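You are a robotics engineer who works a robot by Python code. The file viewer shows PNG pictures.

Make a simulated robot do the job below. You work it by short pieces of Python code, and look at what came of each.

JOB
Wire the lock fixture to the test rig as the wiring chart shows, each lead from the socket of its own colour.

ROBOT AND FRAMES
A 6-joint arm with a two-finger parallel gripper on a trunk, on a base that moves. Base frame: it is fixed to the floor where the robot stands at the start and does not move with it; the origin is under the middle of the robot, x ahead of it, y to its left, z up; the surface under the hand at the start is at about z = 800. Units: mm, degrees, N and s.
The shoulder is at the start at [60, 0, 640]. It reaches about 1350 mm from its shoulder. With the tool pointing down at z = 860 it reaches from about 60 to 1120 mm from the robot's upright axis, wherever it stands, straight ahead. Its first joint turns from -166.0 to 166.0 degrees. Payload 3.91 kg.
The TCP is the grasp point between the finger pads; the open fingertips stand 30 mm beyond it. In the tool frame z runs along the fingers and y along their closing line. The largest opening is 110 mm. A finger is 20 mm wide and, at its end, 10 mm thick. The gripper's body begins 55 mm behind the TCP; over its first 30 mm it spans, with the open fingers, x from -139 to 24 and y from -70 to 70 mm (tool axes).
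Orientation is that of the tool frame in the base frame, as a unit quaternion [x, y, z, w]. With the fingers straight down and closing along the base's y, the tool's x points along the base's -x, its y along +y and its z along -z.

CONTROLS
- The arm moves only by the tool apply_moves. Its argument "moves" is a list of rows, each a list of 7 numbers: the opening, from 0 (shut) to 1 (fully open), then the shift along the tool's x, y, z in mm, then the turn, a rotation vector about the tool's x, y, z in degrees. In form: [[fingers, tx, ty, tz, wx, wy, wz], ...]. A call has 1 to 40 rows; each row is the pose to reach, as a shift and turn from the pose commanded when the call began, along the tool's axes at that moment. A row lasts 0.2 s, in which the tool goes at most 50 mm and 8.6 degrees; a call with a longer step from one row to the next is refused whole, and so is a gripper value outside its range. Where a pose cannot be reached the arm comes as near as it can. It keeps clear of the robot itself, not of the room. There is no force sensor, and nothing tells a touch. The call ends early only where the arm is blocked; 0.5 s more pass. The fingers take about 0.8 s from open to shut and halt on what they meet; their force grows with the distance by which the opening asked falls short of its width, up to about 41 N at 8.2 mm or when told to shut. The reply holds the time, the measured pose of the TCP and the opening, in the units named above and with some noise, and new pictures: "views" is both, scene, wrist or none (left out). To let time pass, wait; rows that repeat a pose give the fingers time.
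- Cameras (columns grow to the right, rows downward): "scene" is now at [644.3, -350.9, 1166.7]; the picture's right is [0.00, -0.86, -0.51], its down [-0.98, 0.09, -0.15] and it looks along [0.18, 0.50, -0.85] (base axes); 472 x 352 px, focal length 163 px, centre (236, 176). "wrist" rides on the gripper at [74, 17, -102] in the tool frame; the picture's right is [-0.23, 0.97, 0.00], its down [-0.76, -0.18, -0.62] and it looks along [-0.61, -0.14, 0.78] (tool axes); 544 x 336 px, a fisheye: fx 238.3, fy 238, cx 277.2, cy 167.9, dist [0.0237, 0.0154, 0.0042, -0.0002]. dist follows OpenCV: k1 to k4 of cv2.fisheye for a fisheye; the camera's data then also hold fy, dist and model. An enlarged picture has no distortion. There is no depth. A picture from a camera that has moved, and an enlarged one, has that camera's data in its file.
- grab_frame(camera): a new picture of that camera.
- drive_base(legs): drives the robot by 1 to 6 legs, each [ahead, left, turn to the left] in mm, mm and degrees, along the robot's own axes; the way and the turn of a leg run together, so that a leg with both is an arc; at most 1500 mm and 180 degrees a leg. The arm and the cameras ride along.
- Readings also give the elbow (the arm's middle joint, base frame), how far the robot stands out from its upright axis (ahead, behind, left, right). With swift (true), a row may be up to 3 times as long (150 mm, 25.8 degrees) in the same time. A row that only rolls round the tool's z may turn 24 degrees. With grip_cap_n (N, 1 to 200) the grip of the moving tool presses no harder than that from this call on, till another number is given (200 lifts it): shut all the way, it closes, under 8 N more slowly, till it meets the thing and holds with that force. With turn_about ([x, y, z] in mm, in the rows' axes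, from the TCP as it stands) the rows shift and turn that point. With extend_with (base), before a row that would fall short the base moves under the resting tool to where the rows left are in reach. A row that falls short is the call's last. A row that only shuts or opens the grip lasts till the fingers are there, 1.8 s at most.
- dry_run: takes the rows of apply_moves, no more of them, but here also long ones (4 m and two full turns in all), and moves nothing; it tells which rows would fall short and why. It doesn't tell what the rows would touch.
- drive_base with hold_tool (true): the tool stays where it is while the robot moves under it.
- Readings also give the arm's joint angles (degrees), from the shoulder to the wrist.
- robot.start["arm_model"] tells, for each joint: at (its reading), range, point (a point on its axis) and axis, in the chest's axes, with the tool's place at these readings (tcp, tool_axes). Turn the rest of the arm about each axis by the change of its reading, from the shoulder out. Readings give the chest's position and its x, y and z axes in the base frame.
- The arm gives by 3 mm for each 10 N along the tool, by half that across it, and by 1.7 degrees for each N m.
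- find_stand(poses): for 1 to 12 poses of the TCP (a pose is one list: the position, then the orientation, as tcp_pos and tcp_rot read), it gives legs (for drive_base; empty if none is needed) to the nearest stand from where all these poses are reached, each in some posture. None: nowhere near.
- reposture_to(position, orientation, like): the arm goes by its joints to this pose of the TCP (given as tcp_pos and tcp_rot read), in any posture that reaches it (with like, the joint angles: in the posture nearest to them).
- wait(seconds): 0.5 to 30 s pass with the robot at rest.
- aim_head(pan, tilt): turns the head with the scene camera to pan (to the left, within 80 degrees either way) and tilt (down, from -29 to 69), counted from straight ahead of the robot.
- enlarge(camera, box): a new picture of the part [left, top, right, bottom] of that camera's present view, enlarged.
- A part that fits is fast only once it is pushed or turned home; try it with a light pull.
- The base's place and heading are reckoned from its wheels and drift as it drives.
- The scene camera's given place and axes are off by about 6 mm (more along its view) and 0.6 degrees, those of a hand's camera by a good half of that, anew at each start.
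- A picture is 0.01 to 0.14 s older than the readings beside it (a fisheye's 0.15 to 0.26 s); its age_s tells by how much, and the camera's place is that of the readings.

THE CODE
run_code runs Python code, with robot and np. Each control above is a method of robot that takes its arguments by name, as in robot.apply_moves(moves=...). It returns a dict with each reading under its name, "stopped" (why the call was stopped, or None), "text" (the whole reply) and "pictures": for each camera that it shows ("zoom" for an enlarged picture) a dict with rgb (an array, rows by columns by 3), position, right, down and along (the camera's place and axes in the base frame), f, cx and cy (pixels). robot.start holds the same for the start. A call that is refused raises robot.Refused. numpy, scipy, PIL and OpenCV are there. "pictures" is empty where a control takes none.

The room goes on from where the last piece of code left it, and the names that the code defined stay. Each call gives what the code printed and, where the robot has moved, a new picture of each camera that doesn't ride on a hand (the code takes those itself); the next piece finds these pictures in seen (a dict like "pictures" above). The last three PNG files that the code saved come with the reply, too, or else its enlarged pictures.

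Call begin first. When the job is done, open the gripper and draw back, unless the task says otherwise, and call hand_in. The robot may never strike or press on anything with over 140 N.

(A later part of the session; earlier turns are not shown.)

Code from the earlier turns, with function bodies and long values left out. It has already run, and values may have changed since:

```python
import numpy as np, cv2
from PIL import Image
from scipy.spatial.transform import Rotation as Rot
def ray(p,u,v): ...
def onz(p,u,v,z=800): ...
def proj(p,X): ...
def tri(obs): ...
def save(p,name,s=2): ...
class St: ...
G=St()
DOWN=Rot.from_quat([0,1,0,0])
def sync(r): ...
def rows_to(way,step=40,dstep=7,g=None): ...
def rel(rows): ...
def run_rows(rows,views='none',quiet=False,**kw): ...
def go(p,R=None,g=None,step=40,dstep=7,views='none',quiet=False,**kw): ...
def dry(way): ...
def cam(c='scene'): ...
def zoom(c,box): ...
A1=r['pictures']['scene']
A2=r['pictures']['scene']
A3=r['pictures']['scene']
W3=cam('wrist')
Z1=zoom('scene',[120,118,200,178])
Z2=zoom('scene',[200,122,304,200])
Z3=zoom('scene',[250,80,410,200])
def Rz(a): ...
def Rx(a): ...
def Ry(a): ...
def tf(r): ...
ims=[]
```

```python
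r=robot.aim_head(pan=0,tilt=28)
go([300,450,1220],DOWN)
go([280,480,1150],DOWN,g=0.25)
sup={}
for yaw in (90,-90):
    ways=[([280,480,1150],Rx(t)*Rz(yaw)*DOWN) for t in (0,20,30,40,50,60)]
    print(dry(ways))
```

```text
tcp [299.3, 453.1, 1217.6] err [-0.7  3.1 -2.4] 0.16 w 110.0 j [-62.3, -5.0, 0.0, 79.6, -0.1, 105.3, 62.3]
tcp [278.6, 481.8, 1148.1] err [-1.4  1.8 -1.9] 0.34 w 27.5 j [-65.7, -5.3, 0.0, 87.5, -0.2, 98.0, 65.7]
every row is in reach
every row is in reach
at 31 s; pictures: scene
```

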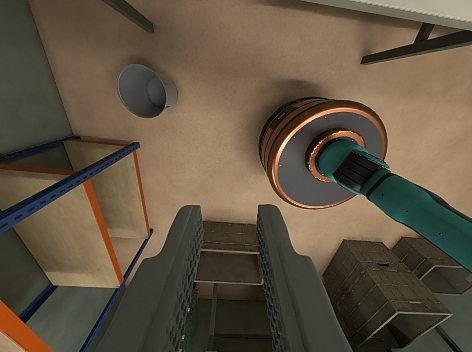

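```python
def supp(yaw,ts):
    out=[]
    for t in ts:
        r=go([280,480,1150],Rx(t)*Rz(yaw)*DOWN,quiet=True)
        P,R=tf(r); d=R.inv().apply([0,1,0]); d2=R.inv().apply([1,0,0])
        out.append((d,r['stands out'][2]-P[1]+r['robot x, y, heading'][1]))
        print(yaw,t,d.round(2),round(out[-1][1],1),'| ahead',d2.round(2),round(r['stands out'][0]-P[0],1),r['joint angles'])
    return out
sup['a']=supp(90,(0,10,20,25,30,35,40,45,50,60))
go([280,480,1150],Rz(90)*DOWN)
sup['b']=supp(-90,(0,10,20,25,30,35,40,45,50,60))
```

```text
90 0 [-1. -0.  0.] 110.7 | ahead [ 0. -1.  0.] 57.5 [-65.8, -5.4, 0.0, 87.4, -0.3, 97.6, -24.3]
90 10 [-0.99 -0.    0.17] 93.7 | ahead [ 0. -1.  0.] 56.4 [-64.1, -8.4, 0.0, 90.7, 4.1, 88.7, -25.8]
90 20 [-0.94  0.    0.34] 71.7 | ahead [-0. -1.  0.] 61.2 [-62.1, -11.4, 0.0, 94.4, 9.3, 79.5, -28.2]
90 25 [-0.91 -0.    0.42] 61.4 | ahead [ 0. -1.  0.] 62.3 [-61.2, -13.0, 0.0, 96.4, 11.8, 74.7, -29.8]
90 30 [-0.87 -0.    0.5 ] 53.1 | ahead [ 0. -1.  0.] 65.4 [-60.2, -14.4, 0.0, 98.5, 15.0, 70.0, -31.8]
90 35 [-0.82  0.    0.57] 45.8 | ahead [ 0. -1.  0.] 67.0 [-59.1, -15.8, 0.0, 100.5, 18.6, 65.6, -34.2]
90 40 [-0.77  0.    0.64] 39.7 | ahead [ 0. -1.  0.] 69.4 [-58.1, -17.1, 0.0, 102.7, 22.7, 61.1, -37.1]
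90 45 [-0.71 -0.    0.7 ] 33.2 | ahead [ 0. -1. -0.] 71.5 [-57.0, -18.4, 0.0, 104.9, 27.3, 56.9, -40.6]
90 50 [-0.64  0.    0.76] 28.9 | ahead [ 0. -1.  0.] 72.3 [-56.1, -19.6, 0.0, 107.2, 32.5, 52.5, -44.8]
90 60 [-0.5   0.    0.87] 31.4 | ahead [-0. -1.  0.] 72.7 [-54.5, -21.5, 0.0, 111.8, 45.1, 44.7, -54.9]
tcp [277.6, 481.7, 1149.1] err [-2.4  1.7 -0.9] 0.18 w 27.5 j [-65.8, -5.4, 0.0, 87.4, -0.2, 97.7, -24.4]
-90 0 [ 1.  0. -0.] 101.2 | ahead [0. 1. 0.] 60.5 [-65.8, -5.3, 0.0, 87.4, -0.2, 97.8, 155.8]
-90 10 [0.98 0.   0.17] 79.9 | ahead [-0.  1. -0.] 58.0 [-64.0, -8.5, 0.0, 90.8, 4.3, 88.6, 154.2]
-90 20 [ 0.94 -0.    0.34] 57.2 | ahead [-0.  1.  0.] 59.3 [-62.3, -11.5, 0.0, 94.3, 8.8, 79.5, 152.0]
-90 25 [ 0.91 -0.    0.42] 44.4 | ahead [-0.  1.  0.] 63.0 [-61.1, -12.9, 0.0, 96.3, 12.0, 74.9, 150.2]
-90 30 [ 0.87 -0.    0.5 ] 32.2 | ahead [ 0.  1. -0.] 66.8 [-60.0, -14.4, 0.0, 98.4, 15.3, 70.4, 148.1]
-90 35 [0.82 0.   0.57] 25.7 | ahead [-0.  1.  0.] 67.1 [-59.1, -15.9, 0.0, 100.6, 18.6, 65.5, 145.7]
-90 40 [ 0.77 -0.    0.64] 28.0 | ahead [-0.  1.  0.] 69.2 [-58.1, -17.2, 0.0, 102.8, 22.7, 61.0, 142.8]
-90 45 [ 0.71 -0.    0.7 ] 28.2 | ahead [-0.  1.  0.] 71.0 [-57.0, -18.3, 0.0, 105.0, 27.2, 56.7, 139.4]
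-90 50 [0.65 0.   0.76] 29.5 | ahead [-0.  1. -0.] 72.9 [-56.0, -19.5, 0.0, 107.2, 32.5, 52.7, 135.2]
-90 60 [ 0.5  -0.01  0.86] 30.5 | ahead [0.   1.   0.01] 74.2 [-54.4, -21.5, 0.0, 111.7, 45.2, 44.9, 125.0]
at 58 s; pictures: scene
```

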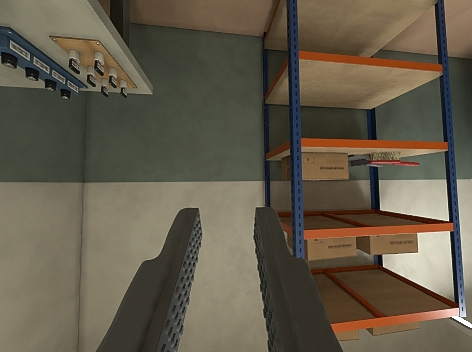

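```python
AM=robot.start['arm_model']
Q0=np.array(AM['at']);PT=np.array(AM['point']);AX=np.array(AM['axis'])
TCP0=np.array(AM['tcp']);TA0=np.array(AM['tool_axes']).T
TA0=Rot.from_matrix(TA0).as_matrix()
def chest(r): return np.array(r['chest position'],float),Rot.from_matrix(np.array(r['chest axes']).T).as_matrix()
def fk(q,ch):
    t,R=ch[0].copy(),ch[1].copy();Ts=[]
    for i in range(7):
        if i!=2:
            Ri=Rot.from_rotvec(AX[i]/np.linalg.norm(AX[i])*np.radians(q[i]-Q0[i])).as_matrix()
            t=t+R@(PT[i]-Ri@PT[i]);R=R@Ri
        Ts.append((t.copy(),R.copy()))
    return t+R@TCP0,R@TA0,Ts
def pts(q,ch):
    P,R,Ts=fk(q,ch)
    return [Ts[i][0]+Ts[i][1]@PT[i] for i in range(7)]+[P]
r=G.last
P,R,Ts=fk(r['joint angles'],chest(r));print(P,r['tcp_pos'],Rot.from_matrix(R).as_quat(),r['tcp_rot'])
go([280,480,1150],Rz(-90)*DOWN)
go([280,480,1240],Rz(-25)*DOWN)
r=robot.aim_head(pan=-80,tilt=20);print(r['text'])
F1=r['pictures']['scene'];rF1=r
def drawarm(p,r,name):
    im=cv2.resize(p['rgb'],None,fx=3,fy=3,interpolation=cv2.INTER_CUBIC)
    q=pts(r['joint angles'],chest(r)); w=q[5]; a=(q[4]-w)/np.linalg.norm(q[4]-w)
    for s in range(50,560,50):
        X=w+a*s
        if (X-p['position'])@p['along']>10:
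            u=proj(p,X)*3; cv2.circle(im,(int(u[0]),int(u[1])),4,(255,255,0),-1); cv2.putText(im,str(s),(int(u[0]),int(u[1])-8),0,0.6,(255,255,0),2)
    Image.fromarray(im).save(name)
drawarm(F1,r,'a.png')
```

```text
[ 276.25970919  482.20829026 1149.55831505] [278.8, 481.6, 1148.8] [ 0.61388734  0.61138138  0.35434196 -0.35184786] [0.615, 0.611, 0.354, -0.352]
tcp [279.7, 481.7, 1149.1] err [-0.3  1.7 -0.9] 0.27 w 27.5 j [-65.7, -5.4, 0.0, 87.5, -0.1, 97.7, 155.9]
tcp [278.9, 482.1, 1239.4] err [-1.1  2.1 -0.6] 0.31 w 27.5 j [-65.7, -2.6, 0.0, 74.8, -0.1, 107.9, 90.9]
time_s: 65.7
tcp_pos: [278.7, 481.2, 1240.4]
tcp_rot: [0.218, 0.976, -0.002, 0.001]
grip_width: 27.5
joint angles: [-65.7, -2.6, 0.0, 74.7, -0.1, 107.9, 90.8]
elbow: [66.7, 18.3, 1231.4]
robot x, y, heading: [0.9, 0.1, 0.1]
stands out: [372.0, 305.0, 553.0, 305.0]
chest position: [62.2, 0.5, 640.6]
chest axes: [[1.0, 0.0, -0.0017], [0.0, 1.0, -0.0016], [0.0017, 0.0016, 1.0]]
head pan, tilt: [-80.0, 19.9]
at 66 s; pictures: scene, a.png
```

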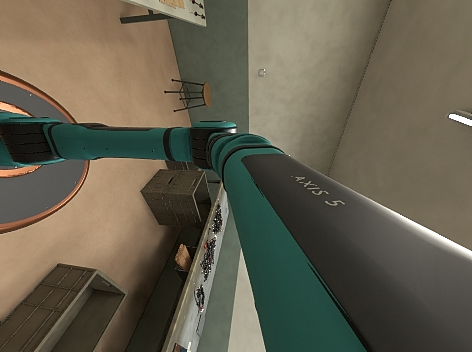

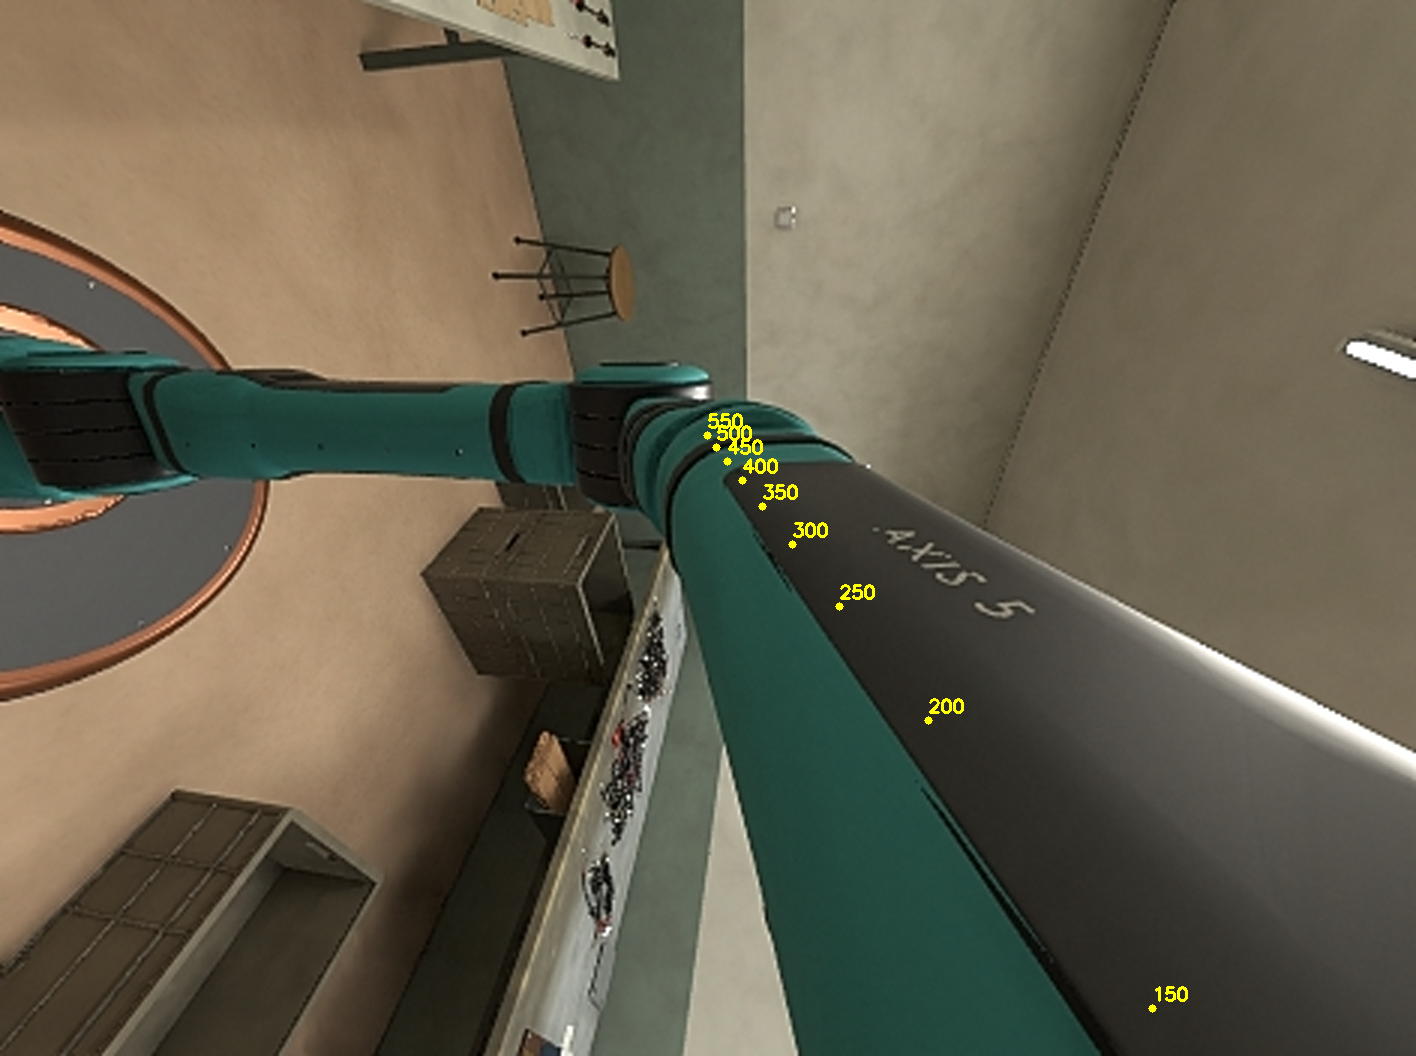

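```python
def sil(p,r,uv):
    q=pts(r['joint angles'],chest(r)); w=q[5]; a=(q[4]-w)/np.linalg.norm(q[4]-w)
    for u,v in uv:
        o,d=ray(p,u/3,v/3); n=np.cross(d,a); n/=np.linalg.norm(n)
        st=np.linalg.lstsq(np.stack([d,-a],1),w-o,rcond=None)[0]
        off=(o+d*st[0])-(w+a*st[1])
        print((u,v),'s',round(st[1]),'dist',round(abs((o-w)@n),1),off.round())
sil(F1,rF1,[(798,1050),(766,900),(722,735),(690,610),(668,545),(640,500),(1410,765),(1200,650),(1000,537),(865,465),(820,435),(770,403)])
print(np.round(pts(rF1['joint angles'],chest(rF1))))
```

```text
(798, 1050) s 156 dist 43.9 [ -2.  15. -41.]
(766, 900) s 174 dist 43.5 [ -2.  15. -41.]
(722, 735) s 210 dist 44.6 [ -2.  15. -42.]
(690, 610) s 267 dist 46.0 [ -1.  16. -43.]
(668, 545) s 321 dist 49.8 [  1.  16. -47.]
(640, 500) s 366 dist 60.8 [  9.  16. -58.]
(1410, 765) s 151 dist 40.5 [ 30. -20.  18.]
(1200, 650) s 172 dist 40.5 [ 30. -20.  18.]
(1000, 537) s 214 dist 41.3 [ 31. -20.  18.]
(865, 465) s 283 dist 41.3 [ 31. -20.  18.]
(820, 435) s 329 dist 43.5 [ 33. -21.  18.]
(770, 403) s 414 dist 47.1 [ 37. -23.  18.]
[[ 6.100e+01  1.000e+00  4.910e+02]
 [ 6.100e+01  1.000e+00  6.410e+02]
 [ 5.700e+01 -5.000e+00  8.190e+02]
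 [ 6.800e+01  2.100e+01  1.236e+03]
 [ 1.310e+02  1.600e+02  1.333e+03]
 [ 2.760e+02  4.830e+02  1.446e+03]
 [ 2.760e+02  4.830e+02  1.376e+03]
 [ 2.770e+02  4.820e+02  1.241e+03]]
at 66 s; pictures: none, as the robot has not moved
```

```python
from scipy.spatial import cKDTree
from scipy.optimize import least_squares
print('feet',onz(A2,490/3,708/3,0).round(),onz(A2,995/3,768/3,0).round())
RG=np.array(AM['range'])
def ik(P,R,q,ch):
    q=np.array(q,float).copy(); Rm=R.as_matrix(); idx=[0,1,3,4,5,6]
    for it in range(60):
        p,r_,Ts=fk(q,ch)
        e=np.r_[P-p,200*Rot.from_matrix(Rm@r_.T).as_rotvec()]
        if np.linalg.norm(e)<0.05: break
        J=np.zeros((6,6))
        for k,i in enumerate(idx):
            a=Ts[i][1]@AX[i]; o=Ts[i][0]+Ts[i][1]@PT[i]
            J[:3,k]=np.cross(a,p-o);J[3:,k]=200*a
        dq=np.degrees(np.linalg.solve(J.T@J+25*np.eye(6),J.T@e))
        dq*=min(1,15/max(1e-9,np.abs(dq).max())); q[idx]+=dq
    return q,np.linalg.norm(e)
def quad(a,b,c,d,s=8):
    a,b,c,d=map(lambda x:np.array(x,float),(a,b,c,d))
    n=int(np.linalg.norm(b-a)/s)+2;m=int(np.linalg.norm(d-a)/s)+2
    U,V=np.meshgrid(np.linspace(0,1,n),np.linspace(0,1,m));U=U.reshape(-1,1);V=V.reshape(-1,1)
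    return (1-V)*((1-U)*a+U*b)+V*((1-U)*d+U*c)
def boxp(x,y,z,s=8):
    o=[]
    for zz in z:o.append(quad([x[0],y[0],zz],[x[1],y[0],zz],[x[1],y[1],zz],[x[0],y[1],zz],s))
    for yy in y:o.append(quad([x[0],yy,z[0]],[x[1],yy,z[0]],[x[1],yy,z[1]],[x[0],yy,z[1]],s))
    for xx in x:o.append(quad([xx,y[0],z[0]],[xx,y[1],z[0]],[xx,y[1],z[1]],[xx,y[0],z[1]],s))
    return np.vstack(o)
OB={'wchart':quad([490,212,800],[548,628,800],[700,603,1068],[645,189,1068]),
    'ichart':quad([911,377,800],[951,801,800],[1093,778,1068],[1054,365,1068]),
    'fchart':quad([840,-238,800],[790,-700,800],[900,-700,1090],[960,-220,1090])}
TREES={k:cKDTree(v) for k,v in OB.items()}
BODY=np.vstack([boxp([-30,30],[-70,70],[-135,-55],12),boxp([-45,45],[-45,45],[-205,-135],15)])
WCAM=boxp([45,98],[-15,55],[-140,-95],12)
def headpts(pan,tilt):
    p,t=np.radians([pan,tilt]);al=np.array([np.sin(t),np.cos(t)*np.sin(p),np.cos(t)*np.cos(p)])
    return np.array([[-95,0,-129]])*0+np.array([-110,0,-129])*1+np.outer(np.linspace(0,90,6),al)+np.array([0,0,0.])
def spheres(q,P,R,ch,w=30,head=(0,28)):
    Q=pts(q,ch);wc=Q[5];a=(Q[4]-wc)/np.linalg.norm(Q[4]-wc)
    s=np.arange(0,560,15);out={}
    out['fore']=(wc+np.outer(s,a),np.interp(s,[0,60,130,290,360,560],[76,72,48,48,62,65]))
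    out['upper']=(Q[1]+np.outer(np.linspace(0,1,30),Q[3]-Q[1]),np.full(30,75.))
    out['body']=(P+R.apply(BODY),np.zeros(len(BODY)))
    out['wcam']=(P+R.apply(WCAM),np.zeros(len(WCAM)))
    h=headpts(*head);out['head']=(P+R.apply(h),np.full(len(h),28.))
    F=np.vstack([boxp([-10,10],sg*np.array([w/2,w/2+12]),[-55,30],8) for sg in (1,-1)])
    out['fing']=(P+R.apply(F),np.zeros(len(F)))
    return out
def clear(q,P,R,ch,w=30,head=(0,28)):
    res=[]
    for n,(X,rad) in spheres(q,P,R,ch,w,head).items():
        for k,t in TREES.items():
            res.append((float((t.query(X)[0]-rad).min()),n,k))
    return sorted(res)
def check(way,w=30,head=(0,28),show=True,q=None,ch=None):
    rows=rows_to(way,20,5); q=G.last['joint angles'] if q is None else q; ch=chest(G.last) if ch is None else ch
    worst={};bad=0
    for i,(g,P,R) in enumerate(rows):
        q,e=ik(P,R,q,ch)
        lim=max(np.max(RG[:,0]-q),np.max(q-RG[:,1]))
        if e>1 or lim>1e-6: bad+=1
        for d,n,k in clear(q,P,R,ch,w,head):
            if (n,k) not in worst or d<worst[(n,k)][0]: worst[(n,k)]=(round(d),i)
    ws=sorted([(v[0],k,v[1]) for k,v in worst.items()])
    if show: print('rows',len(rows),'unreach',bad,'q',q.round(),ws[:4])
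    return ws[0][0],bad,q
r=robot.aim_head(pan=0,tilt=28)
check([([400,450,1220],DOWN),([760,450,1200],DOWN)])
check([([400,450,1220],DOWN),([760,450,1200],DOWN),([820,450,1050],DOWN)])
```

```text
feet [626. 929.   0.] [ 491. -293.    0.]
rows 26 unreach 2 q [-33.  34.   0.  28.   0. 118.  33.] [(106, ('fing', 'wchart'), 22), (162, ('head', 'wchart'), 18), (172, ('fore', 'wchart'), 25), (181, ('upper', 'wchart'), 25)]
rows 35 unreach 3 q [-30.  31.   0.  49.   0.  99.  30.] [(84, ('wcam', 'wchart'), 34), (99, ('fing', 'wchart'), 29), (107, ('body', 'wchart'), 34), (108, ('fore', 'wchart'), 34)]
at 68 s; pictures: scene
```

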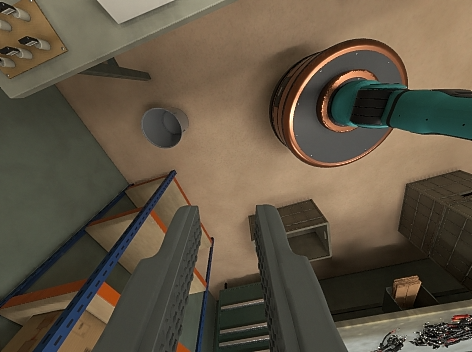

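```python
Rl=Ry(-50)*Rz(180)*DOWN
Rl=Ry(-45)*DOWN
way=[([280,520,1100],DOWN),([250,600,820],Rl)]
print(dry(way)); check(way)
```

```text
every row is in reach
rows 23 unreach 0 q [-86.   7.   0. 116. -51.  65. 112.] [(259, ('fing', 'wchart'), 21), (269, ('head', 'wchart'), 22), (310, ('body', 'wchart'), 22), (387, ('upper', 'wchart'), 22)]
at 68 s; pictures: scene
```

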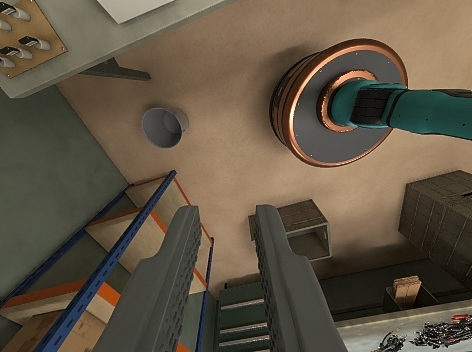

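```python
way=[([280,520,1100],DOWN),([250,600,720],Rl)]
run_rows(rows_to(way))
r=robot.aim_head(pan=-50,tilt=-10);U1=r['pictures']['scene'];save(U1,'a.png',2.5)
r=robot.aim_head(pan=-80,tilt=10);U2=r['pictures']['scene'];save(U2,'b.png',2.5);rU=r
r=robot.aim_head(pan=0,tilt=-20)
```

```text
tcp [249.8, 602.7, 718.7] err [-0.2  2.7 -1.3] 0.12 w 27.5 j [-85.8, 12.4, 0.0, 121.1, -56.0, 58.4, 121.9]
at 77 s; pictures: scene, a.png, b.png
```

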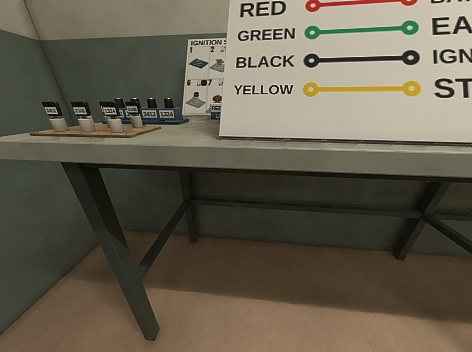

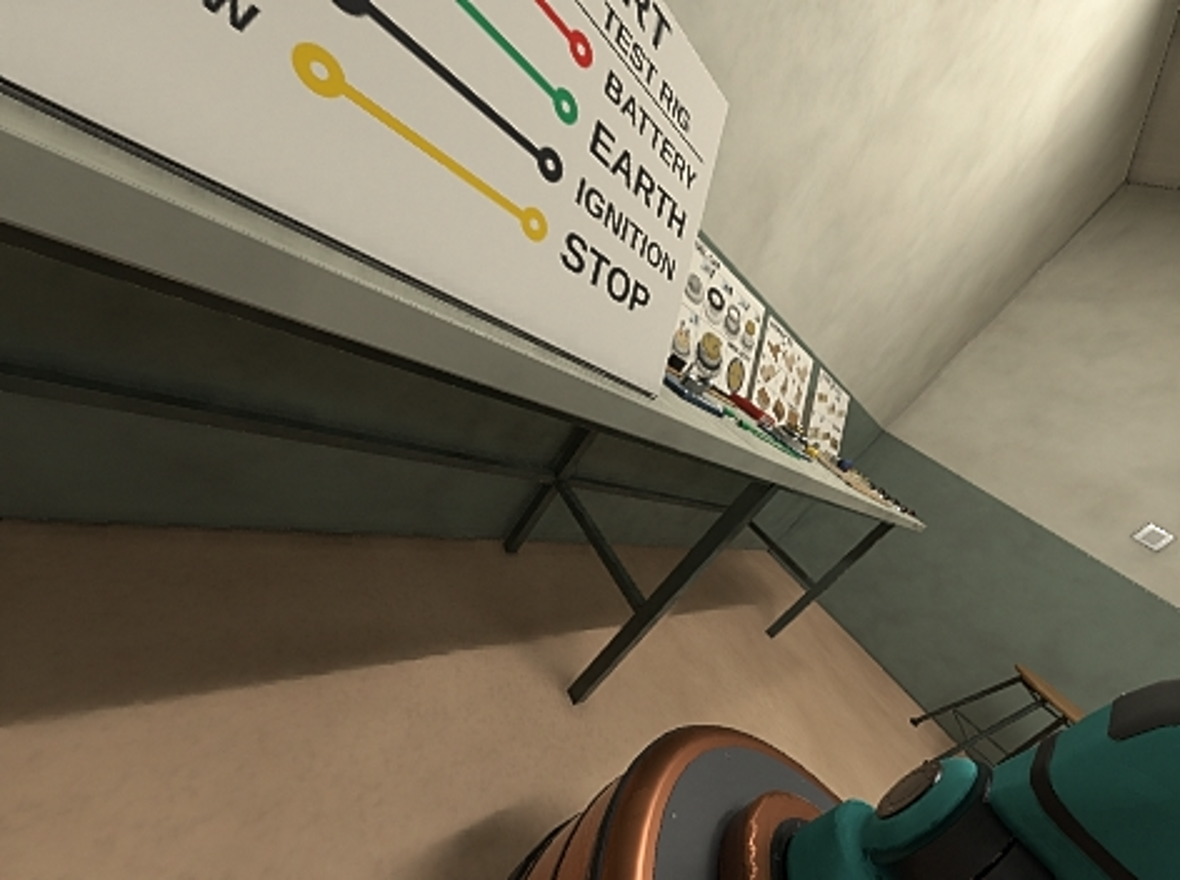

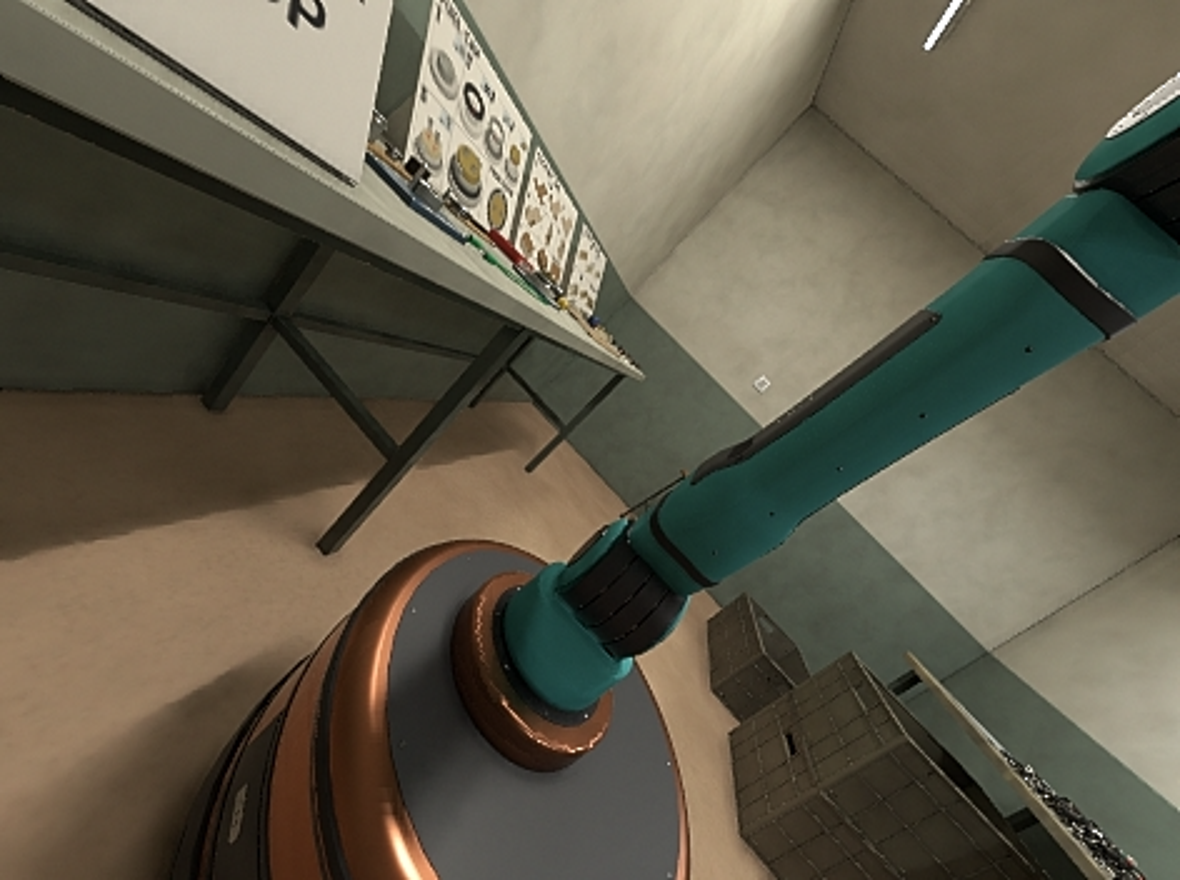

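```python
r=robot.aim_head(pan=0,tilt=28)
run_rows(rows_to([([250,540,1100],DOWN),([330,300,1220],DOWN)]))
BA=-6.2
def B(u,v,z): return Rz(BA).apply([u,v,z])
def toB(X): return Rz(-BA).apply(X)
def hand(az,lean):
    # head side (-x) toward bench azimuth az (0=back,90=left); wrist leaned toward that side
    return Rz(BA+az)*Ry(lean)*DOWN
print(hand(0,10).apply([0,0,1]),hand(0,10).apply([-1,0,0]))
def chest_at(u,v,h=BA):
    c=B(u,v,0)+Rz(h).apply([60,0,640]); return c,Rz(h).as_matrix()
def ev(ch,R,X,head=(0,28)):
    P=X-R.apply([6,0,25]); d=ch[1].T@(P-ch[0]); a=-np.degrees(np.arctan2(d[1],d[0]))
    Rr=Rot.from_matrix(ch[1].T)*R; xx=Rr.apply([-1,0,0]); yaw=np.degrees(np.arctan2(xx[1],xx[0]))
    q,e=ik(P,R,[a,20,0,70,0,85,(-a-yaw+180)%360-180],ch)
    lim=max(np.max(RG[:,0]-q),np.max(q-RG[:,1]))
    c=clear(q,P,R,ch,20,head)
    return (round(c[0][0]),c[0][1],c[0][2]) if e<1 and lim<1e-6 else ('X',q.round()),[round(x[0]) for x in c if x[1]=='fore'][0]
for ub,vb in [(130,100),(130,300),(230,0),(230,100),(230,200),(230,350),(230,500)]:
    ch=chest_at(ub,vb);print('base',ub,vb)
    for nm,R in dict(vert=hand(0,0),back12=hand(0,12),r90=hand(-90,35),r60=hand(-60,35),l90=hand(90,35)).items():
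        print('  ',nm,[ev(ch,R,B(796,v,874)) for v in (732,538,398)])
```

```text
tcp [329.2, 301.0, 1218.3] err [-0.8  1.  -1.7] 0.0 w 27.5 j [-48.4, -15.0, 0.0, 88.4, -0.1, 106.6, 48.3]
[-0.1726325   0.01875389 -0.98480775] [ 0.97904758 -0.1063586  -0.17364818]
base 130 100
   vert [((22, 'fore', 'wchart'), 22), ((37, 'head', 'ichart'), 40), ((43, 'fore', 'wchart'), 43)]
   back12 [((-4, 'head', 'ichart'), 10), ((-1, 'head', 'ichart'), 43), ((49, 'fore', 'wchart'), 49)]
   r90 [((8, 'fore', 'wchart'), 8), ((13, 'fore', 'wchart'), 13), ((22, 'fore', 'wchart'), 22)]
   r60 [((14, 'head', 'ichart'), 16), ((30, 'body', 'ichart'), 30), ((39, 'fore', 'wchart'), 39)]
   l90 [((-38, 'fore', 'wchart'), -38), ((2, 'fore', 'wchart'), 2), ((11, 'fore', 'wchart'), 11)]
base 130 300
   vert [((35, 'head', 'ichart'), 39), ((37, 'head', 'ichart'), 42), ((42, 'fore', 'wchart'), 42)]
   back12 [((-4, 'head', 'ichart'), 42), ((-1, 'head', 'ichart'), 49), ((50, 'fore', 'wchart'), 50)]
   r90 [((12, 'fore', 'wchart'), 12), ((11, 'fore', 'wchart'), 11), ((12, 'fore', 'wchart'), 12)]
   r60 [((14, 'head', 'ichart'), 29), ((30, 'body', 'ichart'), 32), ((33, 'fore', 'wchart'), 33)]
   l90 [((17, 'fore', 'wchart'), 17), ((10, 'fore', 'wchart'), 10), ((12, 'fore', 'wchart'), 12)]
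base 230 0
   vert [((21, 'fore', 'wchart'), 21), ((37, 'head', 'ichart'), 49), ((52, 'fore', 'wchart'), 52)]
   back12 [((-4, 'head', 'ichart'), 2), ((-1, 'head', 'ichart'), 54), ((54, 'head', 'ichart'), 61)]
   r90 [((19, 'fore', 'wchart'), 19), ((24, 'fore', 'wchart'), 24), ((46, 'fore', 'wchart'), 46)]
   r60 [((14, 'head', 'ichart'), 21), ((30, 'body', 'ichart'), 45), ((68, 'fore', 'wchart'), 68)]
   l90 [(('X', array([-60.,  46.,   0.,  45., -19., 119., -35.])), -55), ((11, 'fore', 'wchart'), 11), ((23, 'fore', 'wchart'), 23)]
base 230 100
   vert [((35, 'head', 'ichart'), 41), ((37, 'head', 'ichart'), 51), ((50, 'fore', 'wchart'), 50)]
   back12 [((-4, 'head', 'ichart'), 35), ((-1, 'head', 'ichart'), 59), ((54, 'head', 'ichart'), 60)]
   r90 [((23, 'fore', 'wchart'), 23), ((21, 'fore', 'wchart'), 21), ((29, 'fore', 'wchart'), 29)]
   r60 [((14, 'head', 'ichart'), 38), ((30, 'body', 'ichart'), 45), ((51, 'fore', 'wchart'), 51)]
   l90 [((-10, 'fore', 'wchart'), -10), ((20, 'fore', 'wchart'), 20), ((23, 'fore', 'wchart'), 23)]
base 230 200
   vert [((35, 'head', 'ichart'), 48), ((37, 'head', 'ichart'), 50), ((47, 'fore', 'wchart'), 47)]
   back12 [((-4, 'head', 'ichart'), 54), ((-1, 'head', 'ichart'), 59), ((54, 'head', 'ichart'), 58)]
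   r90 [((22, 'fore', 'wchart'), 22), ((17, 'fore', 'wchart'), 17), ((16, 'fore', 'wchart'), 16)]
   r60 [((14, 'head', 'ichart'), 44), ((30, 'body', 'ichart'), 43), ((41, 'fore', 'wchart'), 41)]
   l90 [((11, 'fore', 'wchart'), 11), ((22, 'fore', 'wchart'), 22), ((21, 'fore', 'wchart'), 21)]
base 230 350
   vert [((35, 'head', 'ichart'), 49), ((37, 'head', 'ichart'), 45), ((44, 'fore', 'wchart'), 44)]
   back12 [((-4, 'head', 'ichart'), 58), ((-1, 'head', 'ichart'), 56), ((54, 'head', 'ichart'), 55)]
   r90 [((17, 'fore', 'wchart'), 17), ((13, 'fore', 'wchart'), 13), ((14, 'fore', 'wchart'), 14)]
   r60 [((14, 'head', 'ichart'), 42), ((30, 'body', 'ichart'), 39), ((40, 'fore', 'wchart'), 40)]
   l90 [((32, 'fore', 'wchart'), 32), ((19, 'fore', 'wchart'), 19), ((15, 'fore', 'wchart'), 15)]
base 230 500
   vert [((35, 'head', 'ichart'), 45), ((37, 'head', 'ichart'), 42), ((44, 'fore', 'wchart'), 44)]
   back12 [((-4, 'head', 'ichart'), 56), ((-1, 'head', 'ichart'), 54), ((54, 'head', 'ichart'), 55)]
   r90 [((12, 'fore', 'wchart'), 12), ((13, 'fore', 'wchart'), 13), ((19, 'fore', 'wchart'), 19)]
   r60 [((14, 'head', 'ichart'), 38), ((30, 'body', 'ichart'), 39), ((43, 'fore', 'wchart'), 43)]
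   l90 [((51, 'body', 'ichart'), 58), ((13, 'fore', 'wchart'), 13), ((12, 'fore', 'wchart'), 12)]
at 82 s; pictures: scene
```

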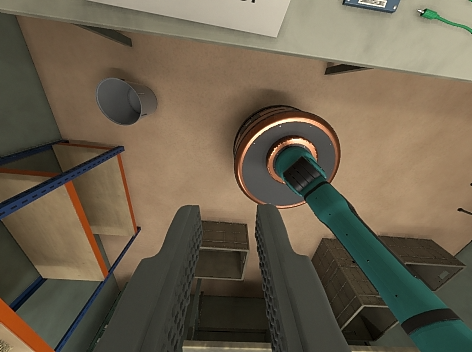

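```python
go([330,200,1240],DOWN)
t=B(230,170,0);print(t)
r=robot.drive_base(legs=[[0,float(t[1]),0],[float(t[0]),0,0],[0,0,BA]])
print(r['text']);sync(r)
g=robot.grab_frame(camera='scene');print(g.keys(),g['text'])
```

```text
tcp [327.6, 200.8, 1239.6] err [-2.4  0.8 -0.4] 0.11 w 27.5 j [-37.2, -20.3, 0.0, 89.9, -0.2, 110.4, 37.1]
[247.01461218 144.16581206   0.        ]
time_s: 87.3
tcp_pos: [593.7, 312.4, 1241.1]
tcp_rot: [0.053, 0.999, -0.001, 0.0]
grip_width: 27.5
joint angles: [-37.2, -20.4, 0.0, 89.9, -0.1, 110.4, 37.2]
elbow: [165.7, 54.0, 1211.1]
robot x, y, heading: [248.3, 145.3, -5.9]
stands out: [439.0, 305.0, 305.0, 305.0]
chest position: [306.6, 138.9, 639.6]
chest axes: [[0.9945, -0.1049, -0.001], [0.1049, 0.9945, 0.0], [0.001, -0.0001, 1.0]]
head pan, tilt: [-0.1, 28.0]
dict_keys(['stopped', 'text', 'taken', 'pictures']) taken
at 87 s; pictures: scene
```

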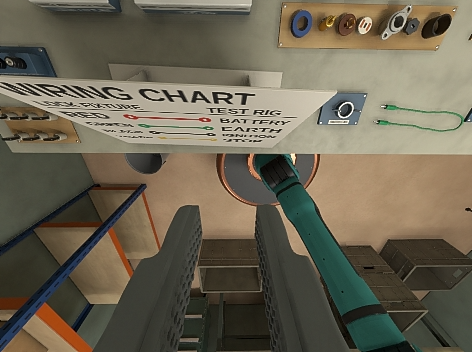

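```python
from scipy.ndimage import map_coordinates
def safe(way,mind=25,w=30,step=40,dstep=7,views='none',show=True,**kw):
    d,bad,q=check(way,w,show=show)
    if bad or d<mind: raise Exception('not safe %s %s'%(d,bad))
    return run_rows(rows_to(way,step,dstep),views,**kw)
def zoom_at(c,p,X,k=6):
    u,v=proj(p,X);H,W=p['rgb'].shape[:2];w,h=W/k,H/k
    l=np.clip(u-w/2,0,W-w);t=np.clip(v-h/2,0,H-h)
    return zoom(c,[l,t,l+w,t+h])
def sample(p,X):
    uv=proj(p,X);im=p['rgb'].astype(float)
    return np.stack([map_coordinates(im[...,c],[uv[...,1]-0.5,uv[...,0]-0.5],order=1,mode='constant',cval=0) for c in range(3)],-1)
def topview(p,C,half=(30,30),res=0.1):
    a=np.arange(half[0],-half[0],-res);b=np.arange(half[1],-half[1],-res)
    U,V=np.meshgrid(a,b,indexing='ij')
    X=np.array(C)+U[...,None]*B(1,0,0)+V[...,None]*B(0,1,0)
    return sample(p,X).astype(np.uint8)
safe([(B(700,450,1200),hand(0,0)),(B(800,480,1120),hand(0,0))],w=110,views='both')
G.g=1.0;r=go(G.pos,G.R,1.0);r=go(G.pos,G.R,1.0,views='both')
C1=r['pictures']['scene'];save(C1,'a.png',3)
```

```text
rows 16 unreach 0 q [-31.   1.   0.  84.   0.  95.  31.] [(108, ('upper', 'wchart'), 15), (115, ('fing', 'wchart'), 6), (145, ('head', 'ichart'), 15), (165, ('wcam', 'wchart'), 15)]
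tcp [846.7, 391.2, 1120.1] err [-0.5  0.4  0.1] 0.33 w 27.5 j [-31.1, 0.6, 0.0, 84.3, -0.2, 94.9, 31.0]
tcp [845.9, 390.2, 1118.9] err [-1.3 -0.6 -1.1] 0.27 w 110.2 j [-31.0, 0.5, 0.0, 84.4, 0.1, 94.9, 30.9]
tcp [845.9, 390.2, 1118.9] err [-1.3 -0.6 -1.1] 0.27 w 110.2 j [-30.9, 0.5, 0.0, 84.4, 0.2, 94.8, 30.9]
at 92 s; pictures: scene, a.png
```

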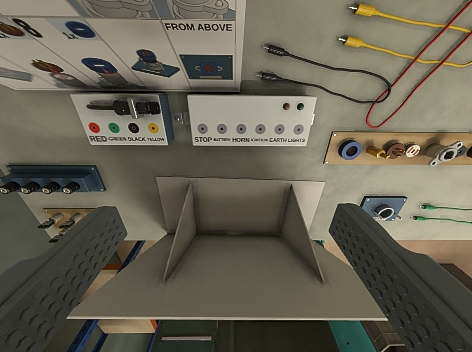

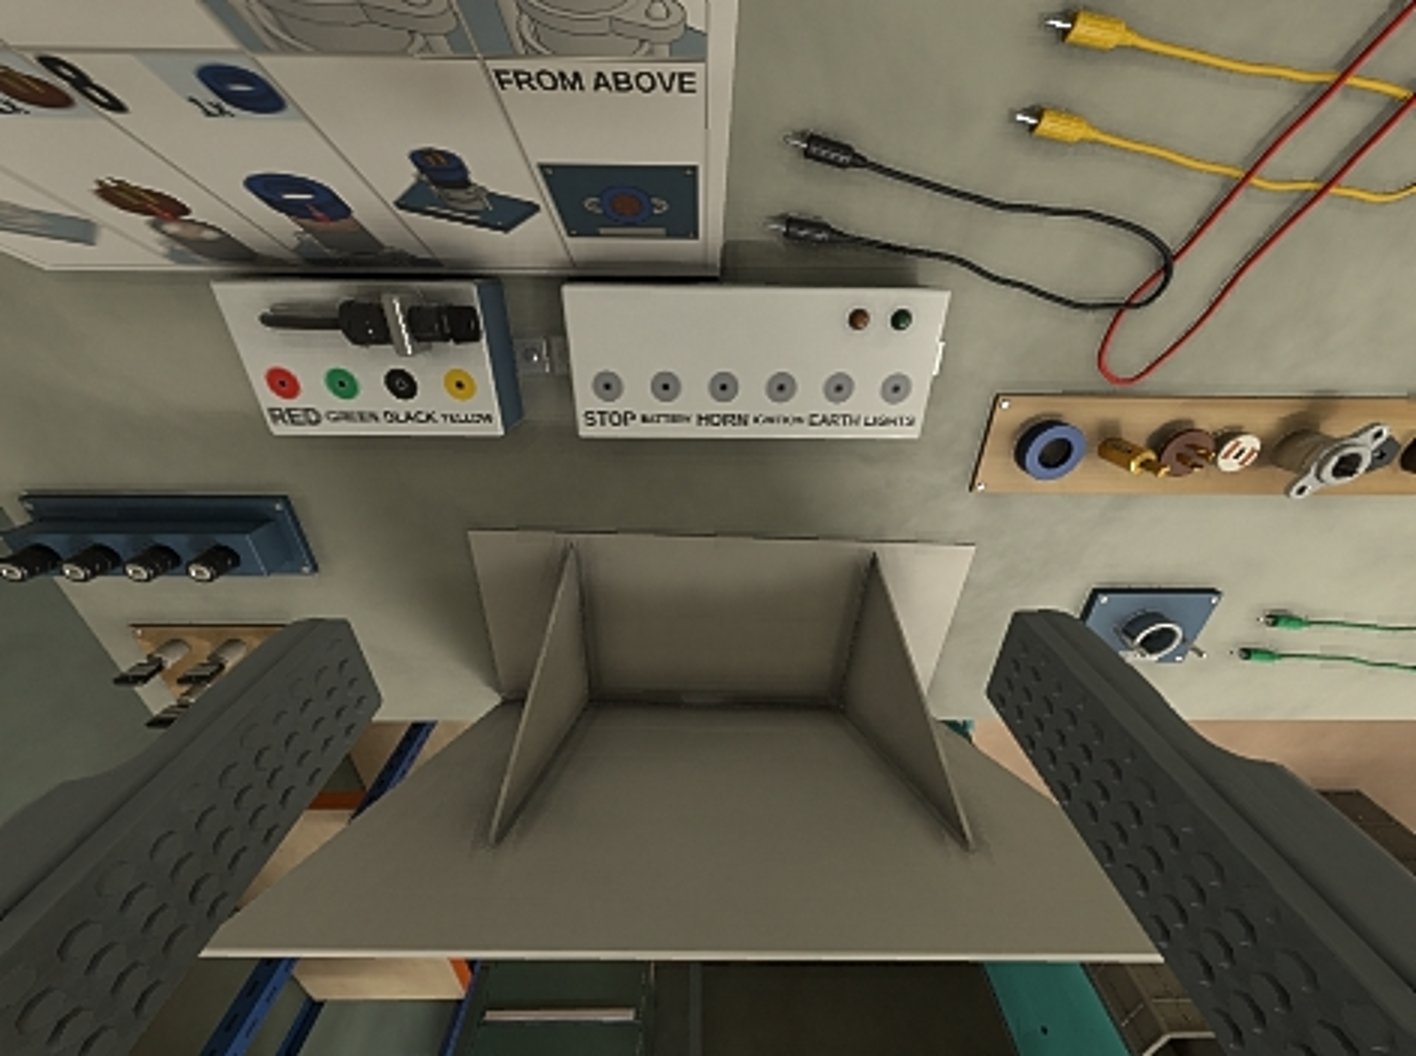

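```python
names=['RED','GREEN','BLACK','YELLOW','STOP','BATTERY','HORN','IGNITION','EARTH','LIGHTS']
px=[(283,383),(342,384),(401,384),(459,385),(607,386),(665,386),(723,387),(781,387),(839,387),(897,388)]
SK={n:onz(C1,u/3,v/3,853) for n,(u,v) in zip(names,px)}
for n in names: print(n,toB(SK[n]).round(1))
def find_disc(p,C,rad=9.3,search=9,dbg=None):
    # rectified circle fit of the socket's painted disc, in the plane z=C[2]
    res=0.15;half=rad+search+3
    im=topview(p,C,(half,half),res).astype(np.float32)
    g=cv2.GaussianBlur(im,(0,0),1.5)
    gx=cv2.Sobel(g,cv2.CV_32F,1,0).sum(-1);gy=cv2.Sobel(g,cv2.CV_32F,0,1).sum(-1)
    mag=np.hypot(gx,gy);s=np.minimum(mag,60)/(mag+1e-6);gx*=s;gy*=s
    k=int((rad+1.5)/res);yy,xx=np.mgrid[-k:k+1,-k:k+1];rr=np.hypot(xx,yy)+1e-6
    w=np.exp(-((rr*res-rad)/0.5)**2/2)
    sc=cv2.filter2D(gx,-1,(w*xx/rr).astype(np.float32))+cv2.filter2D(gy,-1,(w*yy/rr).astype(np.float32))
    c0=half/res;Y,X_=np.mgrid[:sc.shape[0],:sc.shape[1]];sc[np.hypot(Y-c0,X_-c0)*res>search]=-1e9
    iy,ix=np.unravel_index(sc.argmax(),sc.shape);c=np.array([half-iy*res,half-ix*res]);r0=rad
    th=np.linspace(0,2*np.pi,120,endpoint=False);D=np.stack([np.cos(th),np.sin(th)],1);E=np.stack([B(1,0,0),B(0,1,0)])
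    for it in range(2):
        rs=np.arange(r0-1.2,r0+1.2,0.04);P2=c+D[:,None]*rs[None,:,None]
        v=sample(p,np.array(C)+P2@E).sum(-1)
        from scipy.ndimage import gaussian_filter1d
        dv=gaussian_filter1d(v,4,axis=1,order=1,mode='nearest');j=dv.argmax(1);st=dv.max(1)
        ok=(j>2)&(j<len(rs)-3)&(st>0.4*np.percentile(st,70));Pp=c+D[ok]*rs[j[ok]][:,None]
        if ok.sum()<20: return None
        f=least_squares(lambda x:np.linalg.norm(Pp-x[:2],axis=1)-x[2],np.r_[c,r0],loss='cauchy',f_scale=0.1)
        c=f.x[:2];r0=f.x[2];inl=(np.abs(f.fun)<0.25).sum()
    if dbg is not None:
        d=im.astype(np.uint8).copy();cv2.circle(d,(int((half-c[1])/res*16),int((half-c[0])/res*16)),int(r0/res*16),(255,0,255),1,cv2.LINE_AA,4);dbg.append(d)
    return np.array(C)+c@E,r0,inl
def infr(p,X,m=12):
    u,v=proj(p,X);H,W=p['rgb'].shape[:2]
    return (X-p['position'])@p['along']>10 and m<u<W-m and m<v<H-m
def meas(c,p,n,dbg=None,C=None,search=9):
    C=SK[n] if C is None else C
    if not infr(p,C): return None
    uv=proj(p,C+np.array([[20,0,0],[-20,0,0],[0,20,0],[0,-20,0]]));ext=uv.max(0)-uv.min(0);H,W=p['rgb'].shape[:2]
    k=min(6,W/ext[0],H/ext[1]);z=zoom_at(c,p,C,k)
    f=find_disc(z,C,dbg=dbg,search=search)
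    return None if f is None else dict(n=n,c=c,X=f[0],r=f[1],inl=f[2],z={a:b for a,b in z.items() if a!='rgb'},uv=proj(z,f[0]))
dbg=[]
for n in names:
    m=meas('scene',C1,n,dbg);print(n,toB(m['X']).round(2),round(m['r'],2),m['inl'])
Wc=r['pictures']['wrist']
for n in names:
    m=meas('wrist',Wc,n,dbg)
    if m: print(n,toB(m['X']).round(2),round(m['r'],2),m['inl'])
def tile(ims,nc=5):
    h=max(i.shape[0] for i in ims);w=max(i.shape[1] for i in ims)
    ims=[np.pad(i,((0,h-i.shape[0]),(0,w-i.shape[1]),(0,0))) for i in ims]
    ims=ims+[np.zeros_like(ims[0])]*((-len(ims))%nc)
    return np.vstack([np.hstack(ims[i:i+nc]) for i in range(0,len(ims),nc)])
Image.fromarray(tile(dbg)).save('a.png')
```

```text
RED [798.2 736.3 853. ]
GREEN [797.8 701.  853. ]
BLACK [798.  665.4 853. ]
YELLOW [797.6 630.6 853. ]
STOP [797.4 541.6 853. ]
BATTERY [797.6 506.7 853. ]
HORN [797.2 471.8 853. ]
IGNITION [797.4 436.8 853. ]
EARTH [797.5 401.9 853. ]
LIGHTS [797.1 366.9 853. ]
RED [797.9  736.39 853.  ] 9.4 120
GREEN [797.77 700.82 853.  ] 9.38 120
BLACK [797.66 665.36 853.  ] 9.36 120
YELLOW [797.51 630.01 853.  ] 9.33 120
STOP [797.17 541.11 853.  ] 9.29 120
BATTERY [797.05 506.17 853.  ] 9.27 120
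HORN [796.91 471.32 853.  ] 9.24 120
IGNITION [796.81 436.66 853.  ] 9.26 120
EARTH [796.68 401.97 853.  ] 9.2 120
LIGHTS [796.55 367.52 853.  ] 9.22 120
RED [794.85 731.87 853.  ] 9.33 120
GREEN [794.27 696.22 853.  ] 9.38 120
BLACK [793.82 660.67 853.  ] 9.37 120
YELLOW [793.16 624.91 853.  ] 9.4 120
STOP [791.88 534.69 853.  ] 9.47 120
BATTERY [791.29 498.96 853.  ] 9.47 120
HORN [790.75 463.21 853.  ] 9.47 120
IGNITION [790.15 427.49 853.  ] 9.5 120
EARTH [792.89 394.61 853.  ] 9.05 32
LIGHTS [796.28 357.51 853.  ] 9.3 34
at 92 s; pictures: a.png
```

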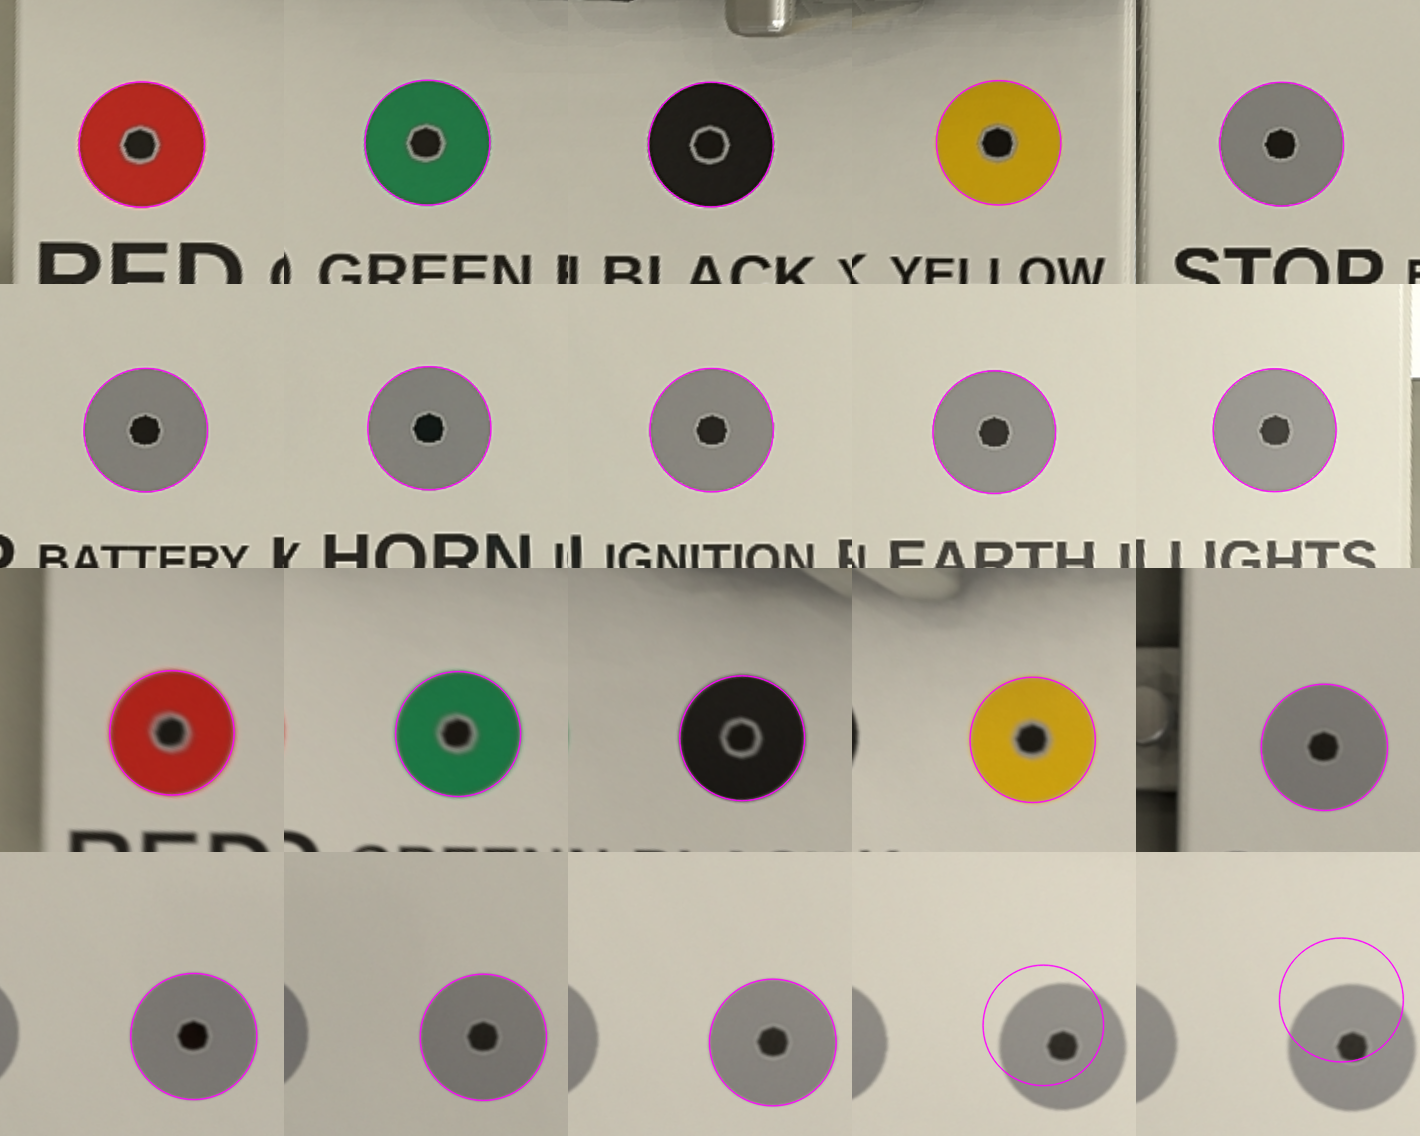

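```python
OB['gus']=np.vstack([quad(B(690,v,800),B(470,v,800),B(570,v,970),B(580,v,970)) for v in (350,600)])
TREES={k:cKDTree(v) for k,v in OB.items()}
CAL=[]
def snap():
    r=robot.apply_moves(moves=[[G.g,0,0,0,0,0,0]],views='both');G.last=r;return r
def collect(r,search=15):
    obs=[]
    for c in ('scene','wrist'):
        p=r['pictures'][c]
        for n in names:
            m=meas(c,p,n,search=search)
            if m and m['inl']>105 and abs(m['r']-9.3)<0.6: obs.append(m)
    CAL.append(dict(r={k:v for k,v in r.items() if k!='pictures'},pics=r['pictures'],obs=obs))
    print('  n',sum(m['c']=='scene' for m in obs),sum(m['c']=='wrist' for m in obs))
collect(snap())
for P,R in [(B(800,500,1000),hand(0,0)),(B(800,450,1000),hand(45,0)),(B(800,560,1020),hand(90,0)),(B(800,560,1100),hand(90,-15)),(B(800,640,980),hand(135,0)),(B(800,600,960),hand(180,0)),(B(800,450,950),hand(180,0)),(B(830,520,1100),hand(180,-10))]:
    safe([(P,R)],w=110);collect(snap())
```

```text
n 10 10
rows 7 unreach 0 q [-32.   1.   0.  96.   0.  82.  33.] [(79, ('wcam', 'wchart'), 6), (87, ('head', 'ichart'), 6), (106, ('upper', 'wchart'), 6), (115, ('fore', 'wchart'), 6)]
tcp [847.6, 410.4, 1001.6] err [-1.7 -0.3  1.6] 0.29 w 110.2 j [-32.5, 0.8, 0.0, 96.6, 0.2, 82.4, 32.4]
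  n 10 10
rows 10 unreach 0 q [-28.  -1.   0.  99.   0.  82. -17.] [(67, ('wcam', 'wchart'), 5), (87, ('head', 'ichart'), 0), (103, ('body', 'wchart'), 9), (107, ('upper', 'wchart'), 0)]
tcp [843.4, 360.7, 998.4] err [-0.5 -0.3 -1.6] 0.34 w 110.2 j [-28.4, -1.5, 0.0, 99.2, 0.1, 82.2, -16.7]
  n 6 6
rows 10 unreach 0 q [-37.   4.   0.  91.   0.  85. -53.] [(76, ('wcam', 'wchart'), 0), (84, ('fing', 'ichart'), 5), (96, ('upper', 'wchart'), 9), (97, ('body', 'wchart'), 4)]
tcp [853.9, 470.1, 1017.5] err [-1.9 -0.2 -2.5] 0.33 w 110.2 j [-37.1, 4.0, 0.0, 91.0, 0.0, 84.7, -52.9]
  n 8 6
rows 4 unreach 0 q [-33.   2.   0.  86.  13.  84. -57.] [(96, ('fing', 'ichart'), 0), (98, ('upper', 'wchart'), 0), (105, ('body', 'wchart'), 0), (105, ('fing', 'wchart'), 3)]
tcp [854.1, 470.0, 1100.4] err [-1.7 -0.3  0.4] 0.27 w 110.2 j [-33.1, 1.5, 0.0, 86.1, 12.5, 84.1, -57.2]
  n 10 4
rows 10 unreach 0 q [-42.   9.   0.  89.   0.  82. -93.] [(78, ('fing', 'ichart'), 9), (79, ('head', 'wchart'), 9), (80, ('upper', 'wchart'), 9), (97, ('body', 'wchart'), 6)]
tcp [863.6, 549.6, 980.2] err [-0.8 -0.3  0.2] 0.41 w 110.2 j [-42.3, 9.2, 0.0, 88.6, 0.1, 82.2, -92.8]
  n 7 4
rows 9 unreach 0 q [ -39.    7.    0.   94.    0.   79. -140.] [(37, ('head', 'wchart'), 8), (80, ('fing', 'ichart'), 0), (81, ('upper', 'wchart'), 0), (88, ('fore', 'wchart'), 8)]
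tcp [860.2, 511.2, 960.2] err [0.1 1.1 0.2] 0.29 w 110.2 j [-39.8, 6.8, 0.0, 93.8, 0.1, 79.2, -140.3]
  n 9 10
rows 8 unreach 0 q [ -28.   -1.    0.  104.    0.   77. -152.] [(37, ('head', 'wchart'), 4), (81, ('fore', 'wchart'), 7), (87, ('wcam', 'ichart'), 6), (91, ('upper', 'wchart'), 0)]
tcp [845.2, 362.2, 950.2] err [1.3 1.2 0.2] 0.51 w 110.2 j [-28.4, -1.0, 0.0, 103.9, 0.3, 76.9, -151.8]
  n 5 10
rows 9 unreach 0 q [ -31.    8.    0.   78.    5.  102. -148.] [(48, ('head', 'wchart'), 0), (84, ('upper', 'wchart'), 8), (89, ('wcam', 'ichart'), 0), (94, ('fore', 'wchart'), 0)]
tcp [880.0, 426.4, 1098.8] err [-1.3 -0.9 -1.2] 0.35 w 110.2 j [-30.9, 7.7, 0.0, 78.4, 5.2, 102.1, -148.4]
  n 10 10
at 108 s; pictures: scene, 273_zoom.png, 274_zoom.png, 275_zoom.png
```

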